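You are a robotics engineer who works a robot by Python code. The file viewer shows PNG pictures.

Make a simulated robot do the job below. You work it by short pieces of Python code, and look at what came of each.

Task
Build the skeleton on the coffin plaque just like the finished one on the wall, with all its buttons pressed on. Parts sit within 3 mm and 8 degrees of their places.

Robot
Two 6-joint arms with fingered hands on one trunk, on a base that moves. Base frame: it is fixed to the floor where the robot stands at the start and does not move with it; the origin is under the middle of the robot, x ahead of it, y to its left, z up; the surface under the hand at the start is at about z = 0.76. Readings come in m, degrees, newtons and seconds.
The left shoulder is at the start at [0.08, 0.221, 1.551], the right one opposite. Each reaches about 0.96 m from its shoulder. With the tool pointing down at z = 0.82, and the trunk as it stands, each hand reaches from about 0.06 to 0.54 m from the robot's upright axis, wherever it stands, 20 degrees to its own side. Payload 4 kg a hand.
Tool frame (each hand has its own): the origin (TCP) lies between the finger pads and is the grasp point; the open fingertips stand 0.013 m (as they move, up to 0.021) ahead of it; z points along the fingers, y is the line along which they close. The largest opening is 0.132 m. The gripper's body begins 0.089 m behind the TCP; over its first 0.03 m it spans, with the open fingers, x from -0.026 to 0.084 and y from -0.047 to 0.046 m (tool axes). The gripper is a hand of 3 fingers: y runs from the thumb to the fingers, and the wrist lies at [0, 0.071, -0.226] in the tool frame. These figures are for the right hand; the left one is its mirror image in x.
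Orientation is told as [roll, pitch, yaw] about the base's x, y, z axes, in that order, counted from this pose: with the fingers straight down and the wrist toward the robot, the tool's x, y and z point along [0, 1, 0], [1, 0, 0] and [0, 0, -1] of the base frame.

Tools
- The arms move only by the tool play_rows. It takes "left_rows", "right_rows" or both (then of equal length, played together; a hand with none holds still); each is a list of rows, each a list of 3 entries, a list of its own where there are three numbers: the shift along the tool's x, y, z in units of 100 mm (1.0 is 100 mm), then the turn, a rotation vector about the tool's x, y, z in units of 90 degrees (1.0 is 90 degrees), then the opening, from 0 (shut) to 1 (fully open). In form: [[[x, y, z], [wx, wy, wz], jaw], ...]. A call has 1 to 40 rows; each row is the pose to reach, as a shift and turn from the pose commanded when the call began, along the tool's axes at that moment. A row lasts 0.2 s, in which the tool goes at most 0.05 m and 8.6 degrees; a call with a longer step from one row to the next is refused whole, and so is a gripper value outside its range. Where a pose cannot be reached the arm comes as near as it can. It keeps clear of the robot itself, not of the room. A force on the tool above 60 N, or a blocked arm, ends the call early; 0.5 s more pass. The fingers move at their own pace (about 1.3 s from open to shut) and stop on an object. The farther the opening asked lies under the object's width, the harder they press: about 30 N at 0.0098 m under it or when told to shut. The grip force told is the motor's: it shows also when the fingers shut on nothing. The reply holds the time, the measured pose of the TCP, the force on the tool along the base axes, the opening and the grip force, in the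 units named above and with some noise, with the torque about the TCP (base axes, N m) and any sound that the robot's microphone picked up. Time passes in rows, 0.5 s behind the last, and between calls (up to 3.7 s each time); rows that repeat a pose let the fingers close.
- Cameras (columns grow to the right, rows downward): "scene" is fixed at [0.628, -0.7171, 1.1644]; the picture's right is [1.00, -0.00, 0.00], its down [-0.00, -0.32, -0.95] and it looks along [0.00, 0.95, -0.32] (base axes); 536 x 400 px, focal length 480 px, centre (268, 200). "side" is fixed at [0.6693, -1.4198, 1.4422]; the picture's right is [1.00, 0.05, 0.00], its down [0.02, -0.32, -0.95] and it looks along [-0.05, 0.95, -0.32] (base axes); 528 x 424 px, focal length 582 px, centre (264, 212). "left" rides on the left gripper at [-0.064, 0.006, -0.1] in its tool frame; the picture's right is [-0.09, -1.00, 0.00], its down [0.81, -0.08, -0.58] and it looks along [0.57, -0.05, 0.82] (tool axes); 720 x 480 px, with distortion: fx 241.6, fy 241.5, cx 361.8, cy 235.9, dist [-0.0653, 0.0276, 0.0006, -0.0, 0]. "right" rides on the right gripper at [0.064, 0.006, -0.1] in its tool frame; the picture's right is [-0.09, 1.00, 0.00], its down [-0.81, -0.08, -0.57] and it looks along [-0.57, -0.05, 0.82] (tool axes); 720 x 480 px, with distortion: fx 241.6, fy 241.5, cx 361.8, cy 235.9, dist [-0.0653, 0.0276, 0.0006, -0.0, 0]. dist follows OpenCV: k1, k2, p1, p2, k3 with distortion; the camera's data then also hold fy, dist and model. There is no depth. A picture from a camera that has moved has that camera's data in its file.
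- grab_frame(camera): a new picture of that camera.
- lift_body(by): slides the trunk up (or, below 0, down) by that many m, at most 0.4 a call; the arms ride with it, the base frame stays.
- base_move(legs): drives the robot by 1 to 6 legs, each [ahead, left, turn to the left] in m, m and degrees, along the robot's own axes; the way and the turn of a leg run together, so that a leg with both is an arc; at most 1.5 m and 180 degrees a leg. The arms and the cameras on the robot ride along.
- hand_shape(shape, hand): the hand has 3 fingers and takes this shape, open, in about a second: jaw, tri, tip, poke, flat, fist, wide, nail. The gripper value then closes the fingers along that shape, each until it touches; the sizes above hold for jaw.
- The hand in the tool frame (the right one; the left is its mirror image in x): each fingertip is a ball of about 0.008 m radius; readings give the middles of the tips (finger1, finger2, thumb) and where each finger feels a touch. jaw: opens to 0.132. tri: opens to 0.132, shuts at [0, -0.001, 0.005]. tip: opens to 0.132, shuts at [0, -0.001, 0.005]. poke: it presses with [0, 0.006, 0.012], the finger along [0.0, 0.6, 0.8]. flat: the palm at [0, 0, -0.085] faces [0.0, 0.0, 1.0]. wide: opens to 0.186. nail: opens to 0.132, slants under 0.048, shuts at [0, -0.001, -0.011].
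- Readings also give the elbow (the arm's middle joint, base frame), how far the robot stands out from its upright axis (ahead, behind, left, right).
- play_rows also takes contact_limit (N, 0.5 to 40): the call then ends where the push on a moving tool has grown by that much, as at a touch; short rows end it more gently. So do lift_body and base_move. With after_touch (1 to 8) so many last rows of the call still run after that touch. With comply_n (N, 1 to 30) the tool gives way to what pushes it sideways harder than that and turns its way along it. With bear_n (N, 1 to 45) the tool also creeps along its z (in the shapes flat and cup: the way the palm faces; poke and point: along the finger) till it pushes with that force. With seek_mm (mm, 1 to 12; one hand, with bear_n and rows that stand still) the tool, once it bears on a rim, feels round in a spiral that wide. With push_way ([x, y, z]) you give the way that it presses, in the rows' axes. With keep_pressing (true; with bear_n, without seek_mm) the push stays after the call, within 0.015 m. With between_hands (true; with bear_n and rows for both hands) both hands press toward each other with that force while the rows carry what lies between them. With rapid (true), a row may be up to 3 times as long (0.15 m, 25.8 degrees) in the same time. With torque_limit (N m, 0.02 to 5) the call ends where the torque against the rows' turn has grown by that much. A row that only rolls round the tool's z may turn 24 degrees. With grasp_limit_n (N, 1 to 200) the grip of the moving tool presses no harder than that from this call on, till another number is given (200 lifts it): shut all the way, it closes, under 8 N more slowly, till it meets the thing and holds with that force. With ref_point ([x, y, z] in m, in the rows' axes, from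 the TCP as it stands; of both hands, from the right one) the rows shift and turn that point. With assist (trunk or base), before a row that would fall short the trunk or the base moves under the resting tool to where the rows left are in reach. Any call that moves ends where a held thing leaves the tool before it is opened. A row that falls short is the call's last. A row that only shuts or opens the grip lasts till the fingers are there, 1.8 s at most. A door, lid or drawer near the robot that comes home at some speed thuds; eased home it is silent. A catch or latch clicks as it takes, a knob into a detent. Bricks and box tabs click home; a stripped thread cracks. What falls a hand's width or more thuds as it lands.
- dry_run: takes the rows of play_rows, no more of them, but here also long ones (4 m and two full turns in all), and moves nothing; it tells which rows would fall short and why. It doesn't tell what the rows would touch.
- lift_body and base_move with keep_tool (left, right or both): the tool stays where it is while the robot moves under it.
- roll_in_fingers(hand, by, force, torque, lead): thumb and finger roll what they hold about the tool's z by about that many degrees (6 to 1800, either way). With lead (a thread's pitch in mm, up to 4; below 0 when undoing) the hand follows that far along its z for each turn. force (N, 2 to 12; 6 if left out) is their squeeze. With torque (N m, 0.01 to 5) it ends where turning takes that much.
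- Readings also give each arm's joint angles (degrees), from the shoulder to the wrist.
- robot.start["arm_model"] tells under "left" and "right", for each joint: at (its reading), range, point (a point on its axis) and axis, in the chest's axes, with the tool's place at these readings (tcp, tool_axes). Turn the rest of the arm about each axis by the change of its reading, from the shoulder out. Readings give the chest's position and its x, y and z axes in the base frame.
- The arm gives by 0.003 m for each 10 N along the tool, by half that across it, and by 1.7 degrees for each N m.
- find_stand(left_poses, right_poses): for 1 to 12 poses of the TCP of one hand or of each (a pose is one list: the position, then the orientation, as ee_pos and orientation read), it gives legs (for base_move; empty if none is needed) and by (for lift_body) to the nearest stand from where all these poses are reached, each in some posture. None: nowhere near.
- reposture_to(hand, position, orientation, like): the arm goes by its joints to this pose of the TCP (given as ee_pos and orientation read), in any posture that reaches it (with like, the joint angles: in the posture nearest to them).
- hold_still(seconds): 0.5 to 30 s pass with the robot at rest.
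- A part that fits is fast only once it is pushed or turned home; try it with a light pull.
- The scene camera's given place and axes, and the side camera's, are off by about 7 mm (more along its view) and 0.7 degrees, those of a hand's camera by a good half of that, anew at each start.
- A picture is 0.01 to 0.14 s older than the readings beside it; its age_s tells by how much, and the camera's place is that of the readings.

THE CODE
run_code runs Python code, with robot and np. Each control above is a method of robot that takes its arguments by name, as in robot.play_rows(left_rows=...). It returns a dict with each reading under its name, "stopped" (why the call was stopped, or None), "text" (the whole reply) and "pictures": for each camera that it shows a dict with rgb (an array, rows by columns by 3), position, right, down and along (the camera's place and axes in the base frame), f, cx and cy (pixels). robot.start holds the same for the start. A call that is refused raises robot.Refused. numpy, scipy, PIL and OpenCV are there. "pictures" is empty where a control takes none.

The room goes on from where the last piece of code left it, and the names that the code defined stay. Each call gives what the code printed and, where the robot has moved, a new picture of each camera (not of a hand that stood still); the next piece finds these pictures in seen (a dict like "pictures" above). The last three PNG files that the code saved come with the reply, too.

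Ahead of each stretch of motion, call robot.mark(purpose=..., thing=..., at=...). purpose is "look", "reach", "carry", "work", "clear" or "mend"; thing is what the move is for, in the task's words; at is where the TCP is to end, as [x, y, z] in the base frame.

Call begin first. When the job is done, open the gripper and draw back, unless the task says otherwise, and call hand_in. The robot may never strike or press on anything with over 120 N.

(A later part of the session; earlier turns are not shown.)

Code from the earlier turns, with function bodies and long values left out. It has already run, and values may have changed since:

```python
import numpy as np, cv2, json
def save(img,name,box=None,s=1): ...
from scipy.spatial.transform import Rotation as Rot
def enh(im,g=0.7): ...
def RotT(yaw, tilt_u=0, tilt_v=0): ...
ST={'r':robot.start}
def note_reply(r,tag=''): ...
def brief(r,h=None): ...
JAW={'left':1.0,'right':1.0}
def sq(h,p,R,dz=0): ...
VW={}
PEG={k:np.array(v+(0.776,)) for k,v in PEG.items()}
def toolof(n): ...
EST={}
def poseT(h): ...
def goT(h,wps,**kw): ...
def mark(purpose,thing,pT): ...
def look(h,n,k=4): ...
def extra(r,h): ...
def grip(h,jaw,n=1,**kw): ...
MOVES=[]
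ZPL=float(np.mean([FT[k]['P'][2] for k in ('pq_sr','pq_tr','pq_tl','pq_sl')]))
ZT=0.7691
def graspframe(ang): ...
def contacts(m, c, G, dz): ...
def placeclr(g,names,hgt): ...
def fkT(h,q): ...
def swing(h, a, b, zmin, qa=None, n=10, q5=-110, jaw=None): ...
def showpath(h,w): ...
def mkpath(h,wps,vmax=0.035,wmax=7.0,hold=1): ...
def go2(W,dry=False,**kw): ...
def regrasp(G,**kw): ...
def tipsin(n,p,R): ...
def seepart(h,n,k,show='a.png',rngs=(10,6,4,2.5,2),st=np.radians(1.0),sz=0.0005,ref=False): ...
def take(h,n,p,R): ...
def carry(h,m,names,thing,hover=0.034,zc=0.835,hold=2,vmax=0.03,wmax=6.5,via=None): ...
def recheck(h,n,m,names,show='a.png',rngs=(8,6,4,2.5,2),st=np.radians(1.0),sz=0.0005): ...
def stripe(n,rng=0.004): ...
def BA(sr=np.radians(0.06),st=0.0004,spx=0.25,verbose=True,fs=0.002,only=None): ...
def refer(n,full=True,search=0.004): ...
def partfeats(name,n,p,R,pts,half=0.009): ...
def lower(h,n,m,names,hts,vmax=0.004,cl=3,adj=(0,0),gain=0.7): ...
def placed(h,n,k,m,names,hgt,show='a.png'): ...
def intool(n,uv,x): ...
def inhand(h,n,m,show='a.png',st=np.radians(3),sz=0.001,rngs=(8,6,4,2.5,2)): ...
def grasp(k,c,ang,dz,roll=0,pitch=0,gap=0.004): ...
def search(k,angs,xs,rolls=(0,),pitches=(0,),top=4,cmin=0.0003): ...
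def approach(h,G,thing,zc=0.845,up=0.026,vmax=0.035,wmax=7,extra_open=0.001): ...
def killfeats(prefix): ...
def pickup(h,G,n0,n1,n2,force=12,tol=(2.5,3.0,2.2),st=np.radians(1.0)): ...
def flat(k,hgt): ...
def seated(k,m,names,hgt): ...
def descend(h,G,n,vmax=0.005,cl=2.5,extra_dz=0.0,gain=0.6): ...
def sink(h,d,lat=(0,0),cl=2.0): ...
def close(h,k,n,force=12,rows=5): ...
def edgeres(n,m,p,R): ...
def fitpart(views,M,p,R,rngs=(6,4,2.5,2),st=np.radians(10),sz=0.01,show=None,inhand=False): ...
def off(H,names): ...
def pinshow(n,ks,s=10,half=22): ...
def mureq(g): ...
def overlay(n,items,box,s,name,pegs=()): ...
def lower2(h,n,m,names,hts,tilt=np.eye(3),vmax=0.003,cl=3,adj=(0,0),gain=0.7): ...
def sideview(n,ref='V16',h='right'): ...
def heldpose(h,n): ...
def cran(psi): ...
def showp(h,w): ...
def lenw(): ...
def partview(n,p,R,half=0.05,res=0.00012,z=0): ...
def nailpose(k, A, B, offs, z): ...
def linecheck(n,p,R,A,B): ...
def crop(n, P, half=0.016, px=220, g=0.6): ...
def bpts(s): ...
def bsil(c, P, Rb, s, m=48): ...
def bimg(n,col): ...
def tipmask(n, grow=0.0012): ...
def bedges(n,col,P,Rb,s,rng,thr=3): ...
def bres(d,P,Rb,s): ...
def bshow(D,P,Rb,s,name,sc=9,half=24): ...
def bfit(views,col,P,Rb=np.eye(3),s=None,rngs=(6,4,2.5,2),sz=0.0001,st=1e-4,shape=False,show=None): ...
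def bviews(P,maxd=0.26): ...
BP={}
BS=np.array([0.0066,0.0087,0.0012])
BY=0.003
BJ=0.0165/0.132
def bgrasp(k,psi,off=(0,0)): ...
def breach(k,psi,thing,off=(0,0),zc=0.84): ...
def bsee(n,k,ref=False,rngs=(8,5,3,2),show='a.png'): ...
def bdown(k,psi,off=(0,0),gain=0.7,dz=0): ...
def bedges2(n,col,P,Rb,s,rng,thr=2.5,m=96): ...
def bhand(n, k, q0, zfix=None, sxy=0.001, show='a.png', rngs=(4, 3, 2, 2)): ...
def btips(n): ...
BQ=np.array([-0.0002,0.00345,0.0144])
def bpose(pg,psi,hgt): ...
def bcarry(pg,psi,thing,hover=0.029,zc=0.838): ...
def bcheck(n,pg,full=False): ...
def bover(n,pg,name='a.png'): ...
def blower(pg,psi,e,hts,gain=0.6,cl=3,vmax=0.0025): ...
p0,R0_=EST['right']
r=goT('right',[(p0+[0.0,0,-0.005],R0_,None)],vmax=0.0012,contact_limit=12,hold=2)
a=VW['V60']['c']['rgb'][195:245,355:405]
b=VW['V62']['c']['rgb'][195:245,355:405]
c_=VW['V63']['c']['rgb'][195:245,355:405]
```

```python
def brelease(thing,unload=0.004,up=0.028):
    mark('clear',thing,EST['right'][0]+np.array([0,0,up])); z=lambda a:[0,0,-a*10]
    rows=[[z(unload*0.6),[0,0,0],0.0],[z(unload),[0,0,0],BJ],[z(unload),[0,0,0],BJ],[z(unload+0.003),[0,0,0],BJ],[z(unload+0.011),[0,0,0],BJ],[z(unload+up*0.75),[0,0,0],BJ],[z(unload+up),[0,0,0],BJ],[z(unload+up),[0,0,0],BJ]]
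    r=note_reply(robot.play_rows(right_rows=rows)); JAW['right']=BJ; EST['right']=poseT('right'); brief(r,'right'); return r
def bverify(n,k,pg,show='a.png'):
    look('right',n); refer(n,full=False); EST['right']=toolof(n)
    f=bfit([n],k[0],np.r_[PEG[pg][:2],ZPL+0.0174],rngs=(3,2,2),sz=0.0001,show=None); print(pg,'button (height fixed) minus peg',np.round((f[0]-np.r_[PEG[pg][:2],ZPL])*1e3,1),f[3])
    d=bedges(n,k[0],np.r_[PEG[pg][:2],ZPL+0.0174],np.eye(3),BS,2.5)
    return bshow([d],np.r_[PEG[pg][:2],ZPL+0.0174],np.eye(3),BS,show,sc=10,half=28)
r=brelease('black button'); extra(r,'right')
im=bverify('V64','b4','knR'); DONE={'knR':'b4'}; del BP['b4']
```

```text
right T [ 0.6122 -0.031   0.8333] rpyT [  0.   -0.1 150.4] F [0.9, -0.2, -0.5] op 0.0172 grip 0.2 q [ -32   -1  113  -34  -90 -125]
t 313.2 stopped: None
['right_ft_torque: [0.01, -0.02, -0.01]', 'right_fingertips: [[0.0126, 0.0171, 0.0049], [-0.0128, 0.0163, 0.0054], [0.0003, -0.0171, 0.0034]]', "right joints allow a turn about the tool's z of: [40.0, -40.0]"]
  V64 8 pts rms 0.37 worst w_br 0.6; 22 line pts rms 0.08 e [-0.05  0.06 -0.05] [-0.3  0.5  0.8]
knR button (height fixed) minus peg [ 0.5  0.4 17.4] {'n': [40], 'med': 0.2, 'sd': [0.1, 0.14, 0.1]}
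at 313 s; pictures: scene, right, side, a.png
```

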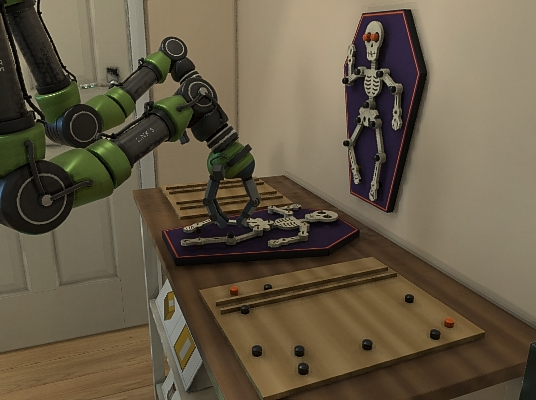

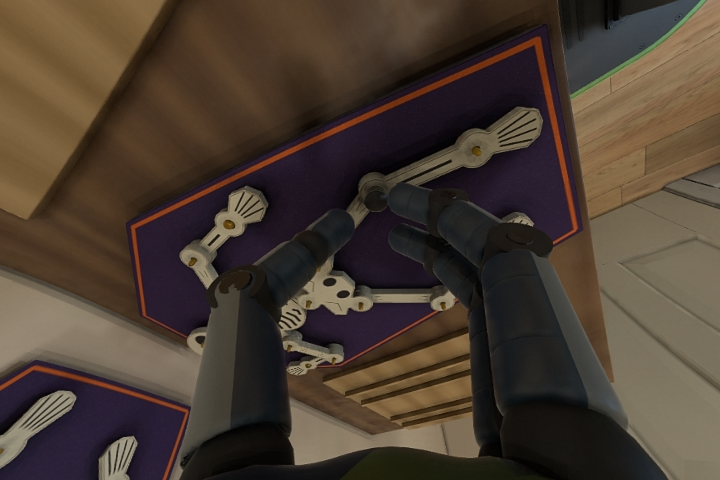

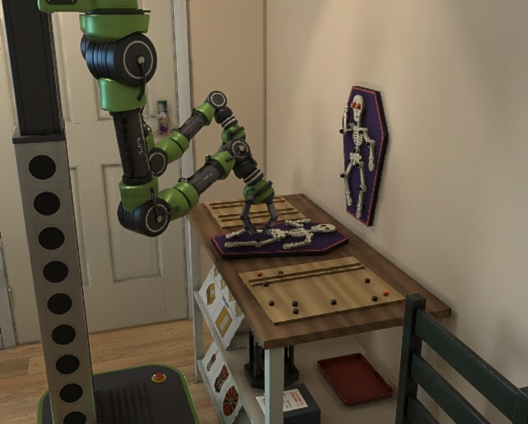

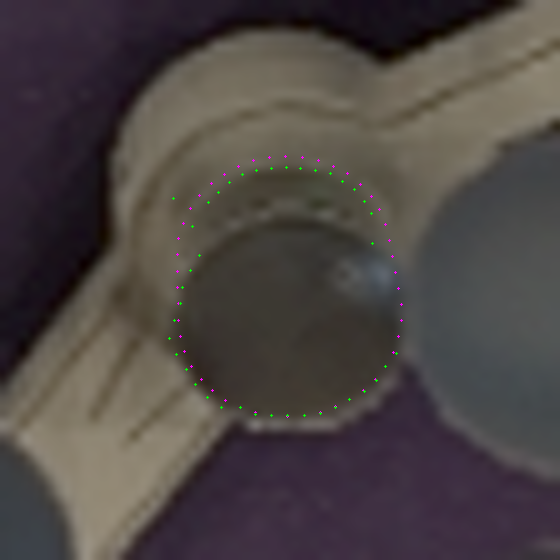

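```python
CNT=[65]
def nv(): CNT[0]+=1; return 'V%d'%(CNT[0]-1)
def heard(r): return [l for l in r['text'].split('\n') if l.startswith('heard')]
def bpick(k,psi,thing,roll=0.0,force=6):
    global BQ,BROLL
    r=breach(k,psi,thing); n=nv(); q=bsee(n,k,ref=False,show=None)
    if np.hypot(q[0],q[1]-BY)>0.006: print('button is elsewhere'); return False
    t,Rt=bgrasp(k,psi); Rt=Rt@Rot.from_euler('x',roll,degrees=True).as_matrix(); e=t-EST['right'][0]; t=t-0.35*np.r_[e[:2],0]; t[2]=ZT+0.0130
    r=goT('right',[(t+[0,0,0.008],Rt,None),(t,Rt,None)],vmax=0.0045,wmax=2,contact_limit=1.8,hold=1); print(heard(r),'touch' ,r.get('right_touch'))
    n=nv(); q=bsee(n,k,rngs=(5,3,2),show='b.png')
    if not (abs(q[0])<0.002 and abs(q[1]-BY)<0.0028 and q[2]<0.0156): print('NOT closing'); return False
    return bclose(k,force,min(q[2],0.0146))
def bclose(k,force=6,qz=0.0144):
    global BQ
    r=grip('right',0.0,5,grasp_limit_n=force); n=nv(); look('right',n); VW[n]['out']=True; EST['right']=toolof(n)
    c=btips(n); q=bhand(n,k,np.r_[c,max(qz,0.0142)],show='c.png'); print('tips say',np.round(c*1e3,1)); BQ=np.r_[0.5*(q[:2]+c),q[2]]; REF[0]=n
    T=r.get('right_touch'); ok=isinstance(T,list) and len(T)==3 and all(isinstance(a,list) for a in T) and r['right_grasp_force']>4 and np.linalg.norm(q[:2]-c)<0.0015
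    print('grip ok',ok); return ok
REF=[None]
def bbring(pg,psi,thing):
    r=bcarry(pg,psi,thing); print(heard(r),r.get('right_touch')); n=nv(); e=bcheck(n,pg)
    a=cv2.resize(enh(VW[REF[0]]['c']['rgb'][195:245,355:405],0.5),(684,684),interpolation=cv2.INTER_CUBIC); save(np.hstack([bover(n,pg,None),a]),'a.png'); return e
for k in BP: print(k,np.round(BP[k],3),[(psi,sq('right',np.r_[BP[k][:2],0.784],RotT(psi)).split()[-1]) for psi in (100,115,130,140,150,165)])
for k in ('knL','hipR','hipL','waist','elR','shR','shL','elL','eyeR','eyeL'): print(k,[(psi,sq('right',np.r_[PEG[k][:2],0.808],RotT(psi)).split()[-1]) for psi in (130,140,150,165,180)])
ok=bpick('b7',120,'black button')
if ok: e=bbring('knL',160,'black button')
```

```text
o1 [ 0.825 -0.41   0.769] [(100, 'm42'), (115, 'm49'), (130, 'm32'), (140, 'm19'), (150, 'm5'), (165, 'm-0')]
o2 [ 0.56  -0.203  0.769] [(100, 'm14'), (115, 'm24'), (130, 'm29'), (140, 'm27'), (150, 'm26'), (165, 'm10')]
b1 [ 0.816 -0.33   0.769] [(100, 'm35'), (115, 'm43'), (130, 'm38'), (140, 'm27'), (150, 'm14'), (165, 'm-6')]
b2 [ 0.786 -0.426  0.769] [(100, 'm40'), (115, 'm44'), (130, 'm27'), (140, 'm14'), (150, 'm1'), (165, 'm3')]
b3 [ 0.682 -0.413  0.769] [(100, 'm35'), (115, 'm38'), (130, 'm21'), (140, 'm9'), (150, 'm-4'), (165, 'm7')]
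b5 [ 0.615 -0.215  0.769] [(100, 'm16'), (115, 'm26'), (130, 'm35'), (140, 'm35'), (150, 'm26'), (165, 'm7')]
b6 [ 0.557 -0.265  0.769] [(100, 'm22'), (115, 'm30'), (130, 'm28'), (140, 'm27'), (150, 'm15'), (165, 'm-5')]
b7 [ 0.589 -0.39   0.769] [(100, 'm33'), (115, 'm35'), (130, 'm18'), (140, 'm5'), (150, 'm-8'), (165, 'm11')]
b8 [ 0.578 -0.426  0.769] [(100, 'm36'), (115, 'm29'), (130, 'm12'), (140, 'm-1'), (150, 'm-2'), (165, 'm17')]
b9 [ 0.537 -0.37   0.769] [(100, 'm32'), (115, 'm30'), (130, 'm17'), (140, 'm4'), (150, 'm-7'), (165, 'm14')]
knL [(130, 'm11'), (140, 'm17'), (150, 'm23'), (165, 'm31'), (180, 'm34')]
hipR [(130, 'm19'), (140, 'm25'), (150, 'm31'), (165, 'm36'), (180, 'm20')]
hipL [(130, 'm17'), (140, 'm23'), (150, 'm29'), (165, 'm37'), (180, 'm26')]
waist [(130, 'm21'), (140, 'm27'), (150, 'm32'), (165, 'm37'), (180, 'm21')]
elR [(130, 'm28'), (140, 'm33'), (150, 'm38'), (165, 'm26'), (180, 'm9')]
shR [(130, 'm29'), (140, 'm34'), (150, 'm39'), (165, 'm31'), (180, 'm14')]
shL [(130, 'm28'), (140, 'm33'), (150, 'm38'), (165, 'm41'), (180, 'm24')]
elL [(130, 'm25'), (140, 'm31'), (150, 'm36'), (165, 'm43'), (180, 'm30')]
eyeR [(130, 'm37'), (140, 'm42'), (150, 'm47'), (165, 'm35'), (180, 'm16')]
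eyeL [(130, 'm36'), (140, 'm42'), (150, 'm47'), (165, 'm38'), (180, 'm20')]
right rows 14 unreached 0 margin 25.1 max joint step 6 end q [  24   -5  112  -23  -74 -144]
right T [ 0.5889 -0.3932  0.8061] rpyT [  0.5   0.  120. ] F [-0.5, -1.0, -0.2] op 0.0172 grip 0.0 q [  24   -5  112  -23  -75 -145]
t 316.4 stopped: None
b7 moved [ 0.5 -0.9 -0. ] {'n': [47], 'med': 0.08, 'sd': [0.09, 0.08, 0.1]} in tool [-2.4  1.2 37.1]
right rows 9 unreached 0 margin 27.9 max joint step 1 end q [  24   -5  109  -24  -71 -143]
right T [ 0.5926 -0.394   0.7824] rpyT [ -0.1  -0.1 120. ] F [0.1, 0.9, 2.0] op 0.0172 grip 0.0 q [  25   -5  109  -23  -71 -143]
t 318.6 stopped: None
[] touch [[0.0122, 0.0146, 0.0152], None, None]
b7 moved [ 0.4  0.7 -0. ] {'n': [46], 'med': 0.26, 'sd': [0.12, 0.09, 0.1]} in tool [-0.2  3.8 14. ]
right T [ 0.5922 -0.3937  0.7821] rpyT [ -0.1  -0.1 120. ] F [-0.5, -0.4, 1.0] op 0.005 grip 6.5 q [  25   -6  109  -23  -71 -143]
t 319.8 stopped: None
['right_mean force: [-0.23, 0.42, 2.18]', 'right_ft_torque: [0.01, 0.01, 0.01]', 'right_fingertips: [[0.0124, 0.0086, 0.0041], [-0.0127, 0.0087, 0.005], [0.0, -0.0114, 0.0036]]', 'right_touch: [[0.0066, 0.0058, 0.0052], [-0.0059, 0.0066, 0.0074], [-0.0002, -0.0051, 0.0066]]', "right joints allow a turn about the tool's z of: [70.0, -20.0]"]
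b7 in hand [-0.   3.1 14.2] n 34 sd [0.11 0.11] med 0.20
tips say [-0.2  3.5]
grip ok True
right rows 21 unreached 0 margin 25.1 max joint step 5 end q [ -44   10   97  -35  -88 -120]
right T [0.6218 0.0931 0.8208] rpyT [ -0.2   0.1 159.8] F [0.0, 0.3, -0.2] op 0.0061 grip 4.3 q [ -44    9   98  -36  -88 -120]
t 324.8 stopped: None
[] [[0.0054, 0.0061, 0.005], [-0.0057, 0.0056, 0.0065], [-0.0001, -0.0041, 0.0048]]
  V68 3 pts rms 0.17 worst pq_tl 0.2; 5 line pts rms 0.11 e [0.03 0.03 0.02] [-0.1  0.1 -0.1]
button bottom minus peg [-0.4  0.6 28.5] tips say [0.2 4.1]
at 325 s; pictures: scene, right, side, b.png, c.png, a.png
```

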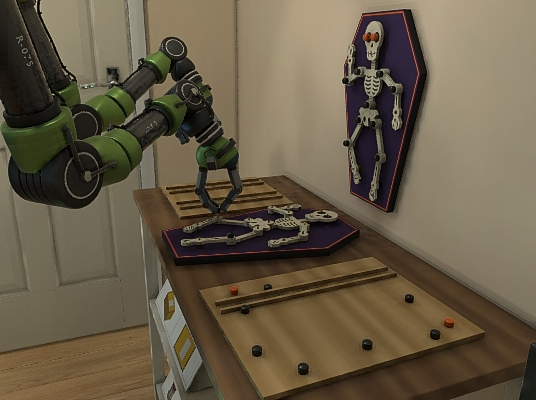

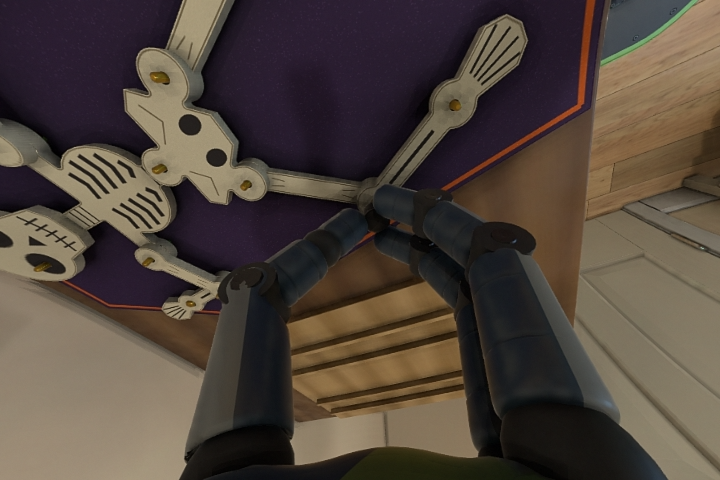

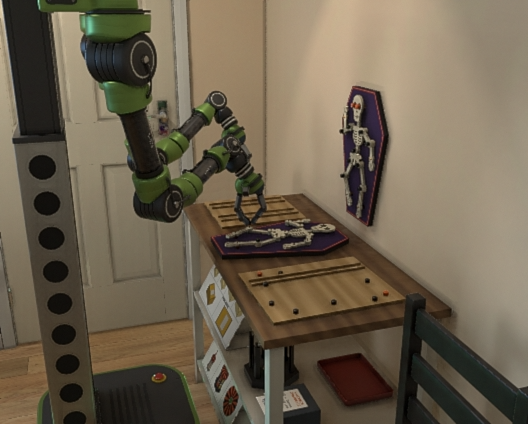

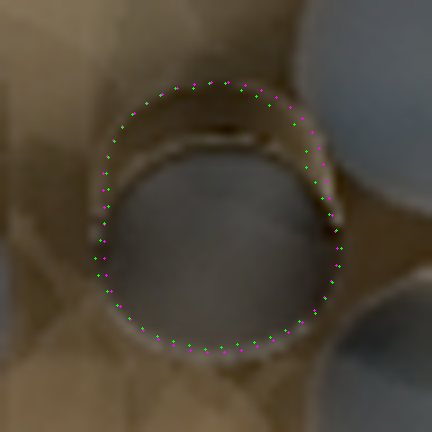

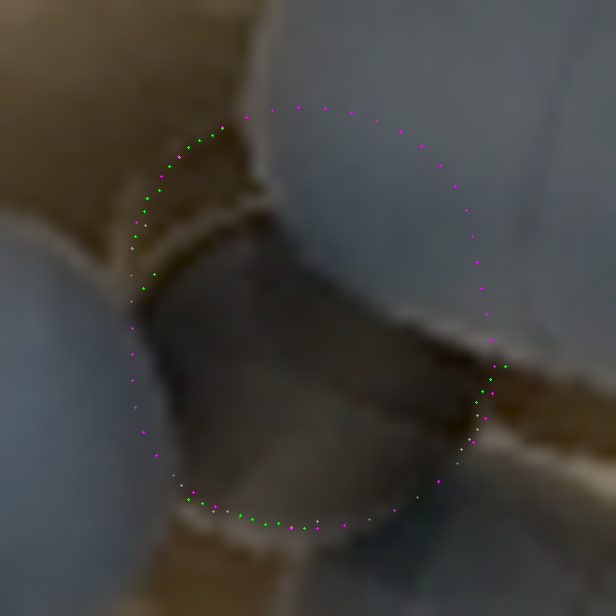

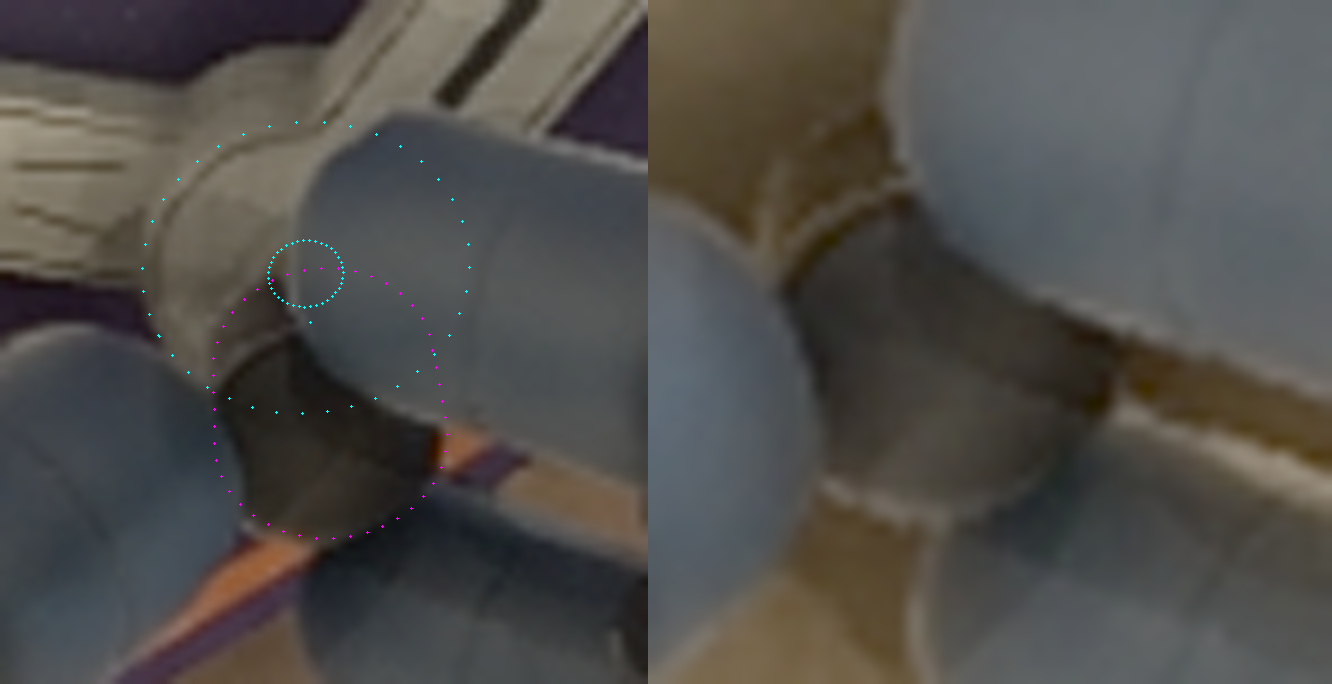

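```python
def bset(k,pg,psi,e,thing):
    if np.hypot(*e[:2])>0.0012:
        r=blower(pg,psi,e,[0.0258],gain=0.7,cl=2); e=bcheck(nv(),pg)
        if np.hypot(*e[:2])>0.0012: print('still off'); return False
    r=blower(pg,psi,e,[0.0245,0.0180],gain=0.6,cl=3); snap=heard(r); print(snap,r.get('right_touch')); n=nv(); e=bcheck(n,pg); bover(n,pg,'b.png')
    if e[2]>0.0225: print('NOT entered'); return False
    return bpress(k,pg,e,thing)
def bpress(k,pg,e,thing,cl=13):
    p0,R0_=EST['right']; mark('work',thing,p0-[0,0,e[2]-0.0172]); d=e[2]-0.0172+0.0065
    r=goT('right',[(p0-[0.3*e[0],0.3*e[1],d],R0_,None)],vmax=0.0016,contact_limit=cl,hold=2); print(heard(r),r.get('right_mean force'),r.get('right_touch'))
    if not any('snap' in s for s in heard(r)): print('NO snap'); return False
    F=r['right_contact_force'][2]; r=brelease(thing,unload=max(0.001,F*0.0003)); print(heard(r)); bverify(nv(),k,pg); DONE[pg]=k; del BP[k]; return True
ok=bset('b7','knL',160,e,'black button'); print(ok)
```

```text
right rows 8 unreached 0 margin 27.3 max joint step 1 end q [ -44   10   96  -35  -86 -119]
right T [0.6216 0.092  0.8108] rpyT [  0.4   0.  160.3] F [0.8, 1.2, -0.1] op 0.0066 grip 4.1 q [ -44    9   97  -36  -87 -120]
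t 326.5 stopped: None
[] [[0.006, 0.0059, 0.005], [-0.0067, 0.0049, 0.0049], [-0.0002, -0.0042, 0.0055]]
  V69 3 pts rms 0.13 worst pq_tl 0.2; 6 line pts rms 0.24 e [0.01 0.02 0.05] [-0.1  0.4  0.3]
button bottom minus peg [-0.9 -0.1 18.9] tips say [-0.   3.9]
right rows 10 unreached 0 margin 28.4 max joint step 1 end q [ -44   10   95  -36  -86 -119]
right T [0.6218 0.0932 0.809 ] rpyT [  0.4   0.1 160.3] F [1.0, -1.9, 10.4] op 0.0056 grip 5.7 q [ -44    9   96  -36  -86 -120]
t 328.7 stopped: None
['heard: snap'] [0.62, -1.85, 11.08] [[0.0083, 0.0061, 0.0077], [-0.0078, 0.006, 0.0083], [-0.0006, -0.0042, 0.0038]]
right T [0.6227 0.0923 0.8341] rpyT [  0.4   0.  160.3] F [-0.2, -1.2, 0.2] op 0.0169 grip 0.0 q [ -44   10  100  -36  -90 -122]
t 330.6 stopped: None
[]
  V70 3 pts rms 0.15 worst pq_tl 0.2; 7 line pts rms 0.14 e [-0.02  0.01  0.01] [-0.   0.6 -0.2]
knL button (height fixed) minus peg [ 0.4 -0.  17.4] {'n': [36], 'med': 0.2, 'sd': [0.11, 0.12, 0.1]}
True
at 331 s; pictures: scene, right, side, b.png, a.png
```

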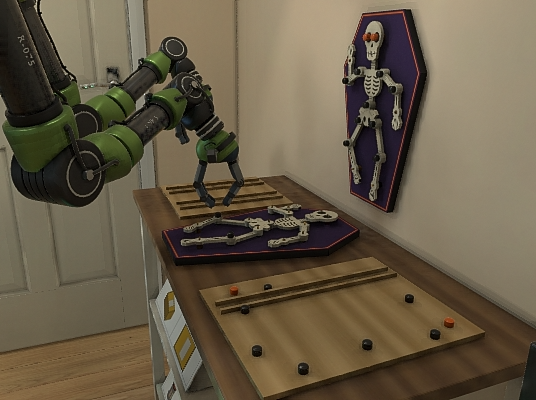

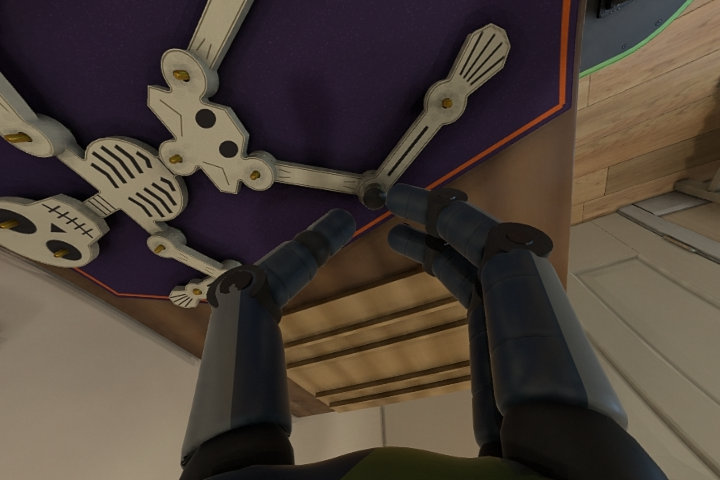

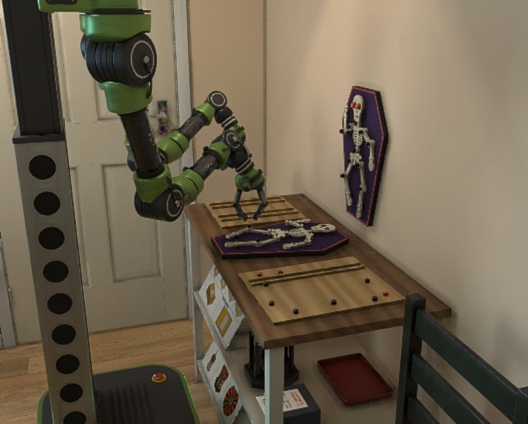

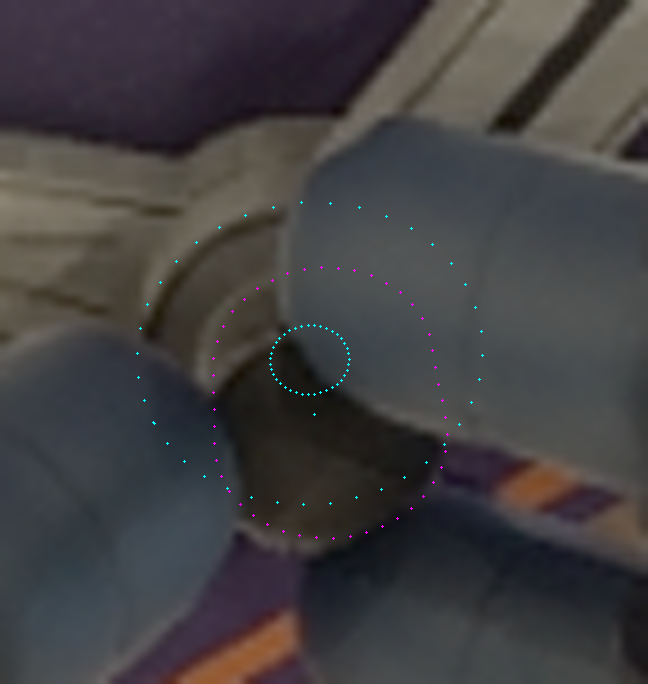

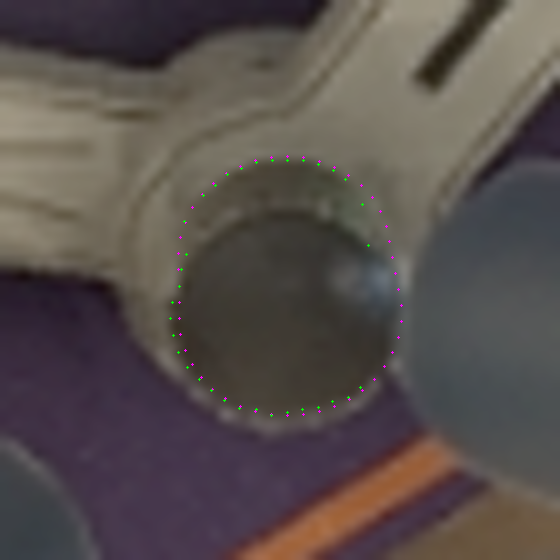

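```python
def bclose(k,force=6,qz=0.0144):
    global BQ
    F=max(0,ST['r']['right_contact_force'][2]); up=min(0.0013,0.0003*F+0.0005) if qz<0.0146 else 0
    r=note_reply(robot.play_rows(right_rows=[[[0,0,-up*10],[0,0,0],0.0]]*5,grasp_limit_n=force)); JAW['right']=0.0; brief(r,'right'); print(r.get('right_mean force'),r.get('right_touch'))
    n=nv(); look('right',n); VW[n]['out']=True; EST['right']=toolof(n)
    c=btips(n); q=bhand(n,k,np.r_[c,0.0147],show='c.png'); print('tips say',np.round(c*1e3,1)); BQ=np.r_[0.5*(q[:2]+c),q[2]]; REF[0]=n
    T=r.get('right_touch'); ok=isinstance(T,list) and len(T)==3 and all(isinstance(a,list) for a in T) and r['right_grasp_force']>4 and np.linalg.norm(q[:2]-c)<0.0015
    print('grip ok',ok); return ok
ok=bpick('b9',115,'black button')
if ok: e=bbring('hipL',155,'black button')
```

```text
right rows 17 unreached 0 margin 21.7 max joint step 7 end q [  24  -13  119  -26  -76 -139]
right T [ 0.5391 -0.3731  0.8028] rpyT [ -0.3  -0.2 115.1] F [0.1, -0.6, -0.3] op 0.0172 grip 0.0 q [  24  -13  120  -25  -75 -140]
t 334.2 stopped: None
b9 moved [ 1.  -0.5 -0. ] {'n': [37], 'med': 0.08, 'sd': [0.1, 0.1, 0.1]} in tool [-0.6  3.3 33.4]
right rows 8 unreached 0 margin 28.2 max joint step 1 end q [  24  -13  116  -27  -73 -137]
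right T [ 0.539  -0.3717  0.7841] rpyT [  0.    0.3 115.1] F [1.1, 0.5, 1.6] op 0.0164 grip 0.0 q [  24  -14  116  -26  -72 -138]
t 336.3 stopped: stopped in row 8 (right hand): the force on the tool changed by as much as was asked; the commanded pose now lies on the row's line, as far along as the tool got
[] touch [None, None, [-0.0009, -0.0179, 0.015]]
b9 moved [ 0.8  0.8 -0. ] {'n': [42], 'med': 0.2, 'sd': [0.11, 0.09, 0.1]} in tool [-1.3  3.6 14.9]
right T [ 0.5387 -0.3714  0.7841] rpyT [  0.1   0.3 115.1] F [0.3, -0.4, 2.9] op 0.0024 grip 6.1 q [  24  -14  117  -27  -72 -138]
t 338.6 stopped: None
[0.04, -0.12, 1.72] [[0.0058, 0.007, 0.0052], [-0.0063, 0.0074, 0.0058], [-0.0001, -0.0033, 0.0081]]
b9 in hand [-0.4  4.8 14.7] n 32 sd [0.13 0.1 ] med 0.21
tips say [0.3 5.4]
grip ok True
right rows 19 unreached 0 margin 24.0 max joint step 6 end q [ -35   14   92  -34  -85 -123]
right T [0.6819 0.0498 0.8202] rpyT [  0.2   0.1 155.1] F [0.1, -0.3, 0.0] op 0.0024 grip 6.3 q [ -36   13   93  -34  -85 -123]
t 343.1 stopped: None
[] [[0.0064, 0.007, 0.0067], [-0.0061, 0.0069, 0.0056], [0.0002, -0.0036, 0.0074]]
  V74 6 pts rms 0.21 worst w_bl 0.3; 10 line pts rms 0.06 e [-0.03  0.1  -0.04] [0.6 0.  0.3]
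button bottom minus peg [-1.2  0.9 27. ] tips say [0.5 5.3]
at 343 s; pictures: scene, right, side, b.png, c.png, a.png
```

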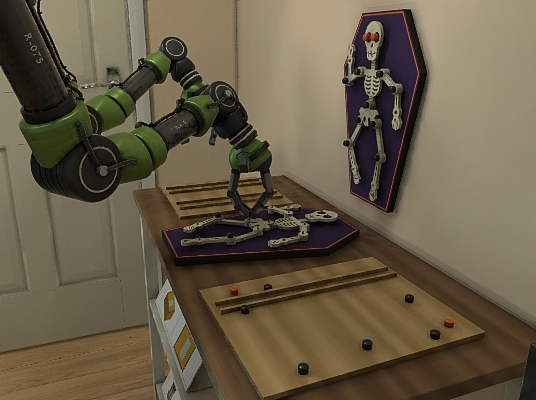

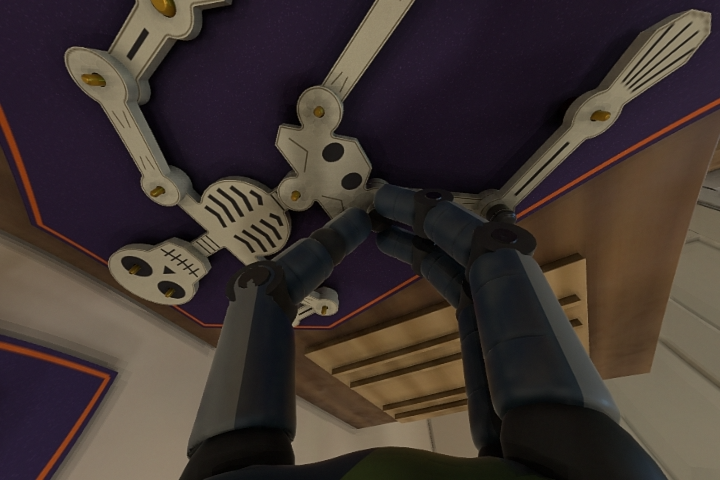

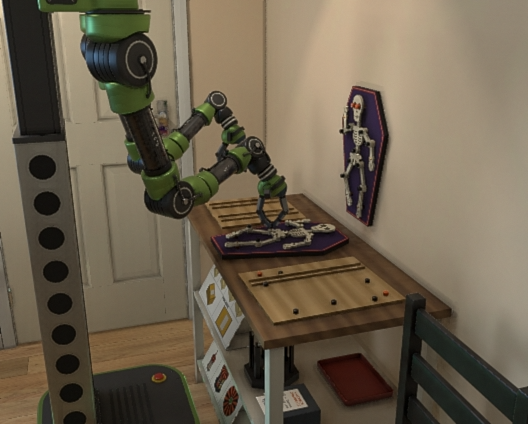

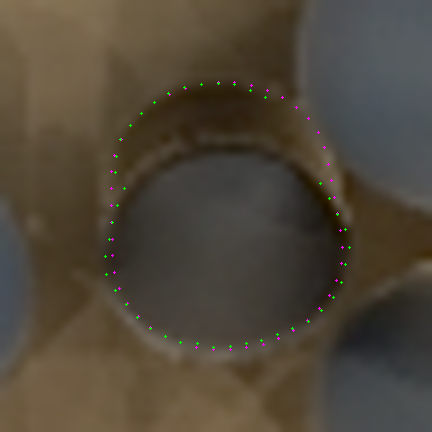

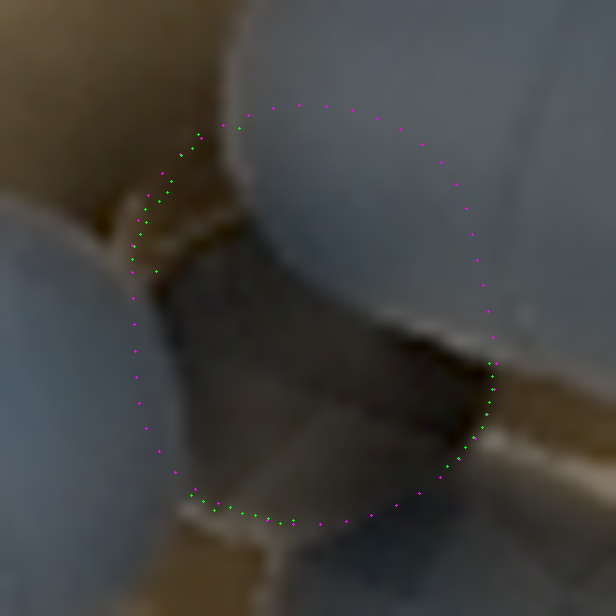

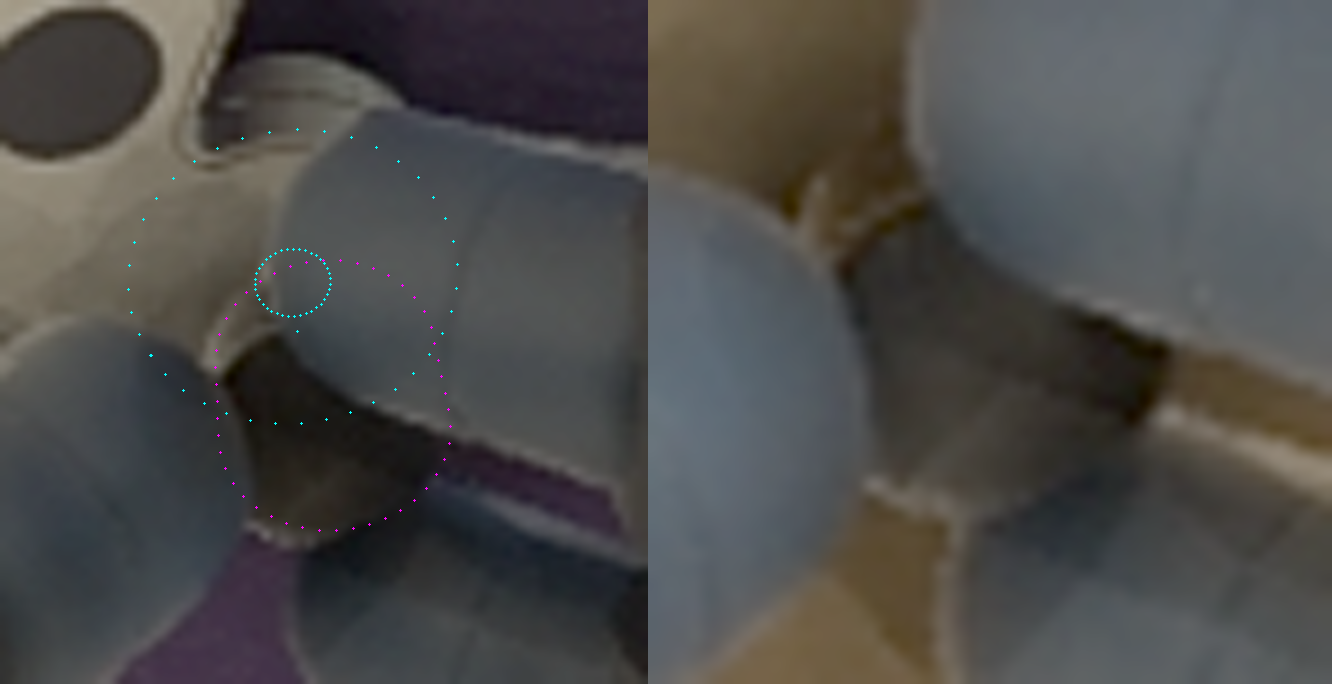

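```python
ok=bset('b9','hipL',155,e,'black button'); print(ok)
```

```text
right rows 3 unreached 0 margin 30.3 max joint step 1 end q [ -35   14   92  -34  -84 -123]
right T [0.6843 0.0492 0.8196] rpyT [ -0.3   0.  155.1] F [-1.0, -0.2, 0.3] op 0.0024 grip 6.1 q [ -35   13   93  -34  -85 -123]
t 343.8 stopped: None
  V75 6 pts rms 0.29 worst pq_sl 0.6; 10 line pts rms 0.10 e [0.   0.05 0.04] [ 0.9 -0.3 -0.6]
button bottom minus peg [-0.6 -0.1 27. ] tips say [0.5 5.3]
right rows 7 unreached 0 margin 30.5 max joint step 1 end q [ -35   14   91  -34  -83 -122]
right T [0.6829 0.0495 0.8111] rpyT [ -0.2   0.  155.1] F [-0.4, -1.0, 1.0] op 0.0024 grip 5.5 q [ -35   13   92  -34  -84 -122]
t 345.4 stopped: None
[] [[0.0057, 0.0066, 0.0061], [-0.0057, 0.0074, 0.006], [0.0001, -0.0019, 0.0074]]
  V76 6 pts rms 0.27 worst pq_sl 0.5; 8 line pts rms 0.05 e [ 0.01  0.02 -0.06] [-0.3  0.1 -0.1]
button bottom minus peg [-0.2  0.2 17.9] tips say [0.5 5.3]
right rows 9 unreached 0 margin 31.7 max joint step 1 end q [ -35   13   90  -34  -82 -121]
right T [0.6836 0.05   0.809 ] rpyT [ -0.3   0.1 155. ] F [-1.3, -1.6, 12.3] op 0.0035 grip 5.6 q [ -35   13   92  -34  -83 -122]
t 347.4 stopped: None
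['heard: snap'] [-1.72, -2.8, 12.39] [[0.0066, 0.0079, 0.0061], [-0.0073, 0.007, 0.0048], [0.0008, -0.0045, 0.0083]]
right T [0.6837 0.0491 0.8349] rpyT [ -0.3  -0.1 155. ] F [-0.9, 0.3, 0.5] op 0.0169 grip 0.0 q [ -35   14   95  -34  -87 -124]
t 349.3 stopped: None
[]
  V77 5 pts rms 0.19 worst w_bl 0.3; 13 line pts rms 0.06 e [ 0.    0.01 -0.05] [-0.3 -0.  -0. ]
hipL button (height fixed) minus peg [-0.   0.2 17.4] {'n': [35], 'med': 0.18, 'sd': [0.13, 0.11, 0.1]}
True
at 349 s; pictures: scene, right, side, b.png, a.png
```

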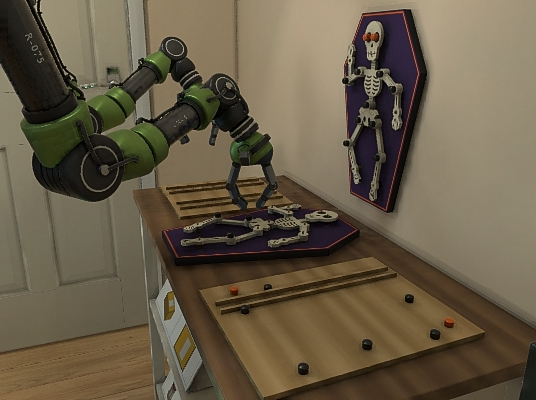

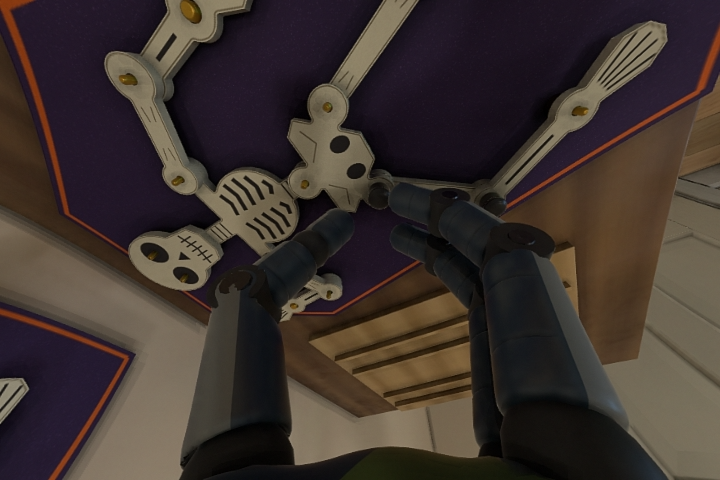

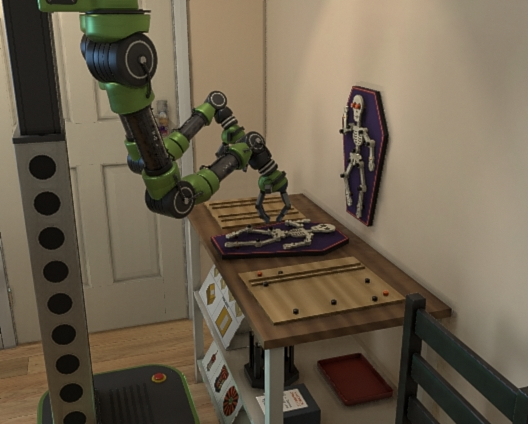

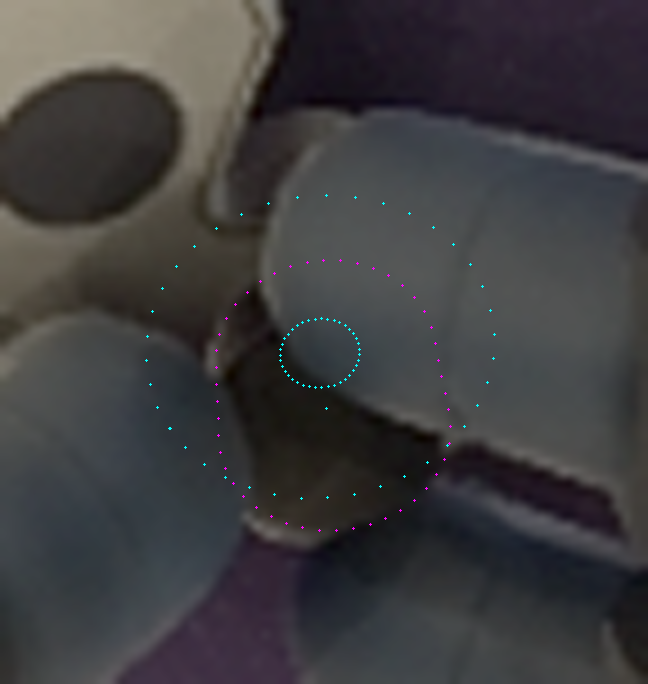

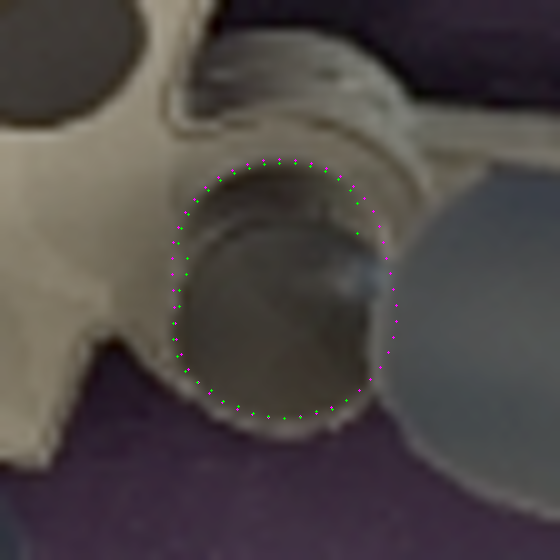

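```python
def bpick(k,psi,thing,roll=0.0,force=6,off=(0,0),z=0.0130):
    r=breach(k,psi,thing,off=off); n=nv(); q=bsee(n,k,ref=False,show=None)
    if np.hypot(q[0]-off[0],q[1]-BY-off[1])>0.006: print('button is elsewhere'); return False
    t,Rt=bgrasp(k,psi,off); Rt=Rt@Rot.from_euler('x',roll,degrees=True).as_matrix(); e=t-EST['right'][0]; t=t-0.35*np.r_[e[:2],0]; t[2]=ZT+z
    r=goT('right',[(t+[0,0,0.008],Rt,None),(t,Rt,None)],vmax=0.0045,wmax=2,contact_limit=1.8,hold=1); print(heard(r),'touch' ,r.get('right_touch'))
    n=nv(); q=bsee(n,k,rngs=(5,3,2),show='b.png')
    if not (abs(q[0]-off[0])<0.002 and abs(q[1]-BY-off[1])<0.0028 and q[2]<0.0156): print('NOT closing'); return False
    return bclose(k,force,q[2])
ok=bpick('b8',124,'black button',off=(0,-0.002))
if ok: e=bbring('hipR',150,'black button')
```

```text
right rows 17 unreached 0 margin 17.8 max joint step 6 end q [  31   -4  111  -17  -71 -154]
right T [ 0.5795 -0.4282  0.8059] rpyT [  0.1   0.1 124.1] F [0.3, 0.2, 0.0] op 0.0169 grip 0.0 q [  31   -5  112  -17  -71 -155]
t 353.0 stopped: None
b8 moved [0.7 0.2 0. ] {'n': [48], 'med': 0.15, 'sd': [0.09, 0.09, 0.1]} in tool [-1.8  2.6 37.6]
right rows 9 unreached 0 margin 17.7 max joint step 1 end q [  31   -5  108  -18  -67 -153]
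right T [ 0.5785 -0.4256  0.7834] rpyT [ -0.2  -0.1 124.1] F [0.3, 0.3, 1.8] op 0.0165 grip 0.1 q [  31   -5  109  -17  -67 -154]
t 355.2 stopped: stopped in row 9 (right hand): the force on the tool changed by as much as was asked; the commanded pose now lies on the row's line, as far along as the tool got
[] touch [None, [-0.0098, 0.0147, 0.0154], [0.0013, -0.0187, 0.0147]]
b8 moved [-0.2  0.1 -0. ] {'n': [46], 'med': 0.23, 'sd': [0.11, 0.09, 0.1]} in tool [-0.3 -0.1 14.2]
right T [ 0.5788 -0.4254  0.7845] rpyT [ -0.2  -0.1 124.1] F [-0.2, 0.0, 0.0] op 0.0046 grip 6.3 q [  31   -5  109  -17  -67 -154]
t 356.5 stopped: None
[0.2, 0.05, 0.61] [[0.0062, 0.0071, 0.0051], [-0.0067, 0.0061, 0.0055], [0.0011, -0.0037, 0.0056]]
b8 in hand [ 0.1  3.7 14.7] n 34 sd [0.12 0.12] med 0.25
tips say [0.4 4.7]
grip ok True
right rows 19 unreached 0 margin 17.7 max joint step 5 end q [ -30   10   97  -34  -86 -124]
right T [ 0.6813 -0.0052  0.8217] rpyT [ -0.1   0.2 150. ] F [0.1, -0.4, -0.6] op 0.0036 grip 5.9 q [ -30    9   98  -34  -86 -124]
t 360.6 stopped: None
[] [[0.0057, 0.007, 0.0045], [-0.0058, 0.0053, 0.0064], [0.001, -0.003, 0.0072]]
  V81 4 pts rms 0.14 worst pq_tr 0.2; 17 line pts rms 0.09 e [-0.   -0.02 -0.  ] [-0.1  0.7  0.1]
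button bottom minus peg [-0.2  1.1 29. ] tips say [0.7 4.5]
at 361 s; pictures: scene, right, side, b.png, c.png, a.png
```

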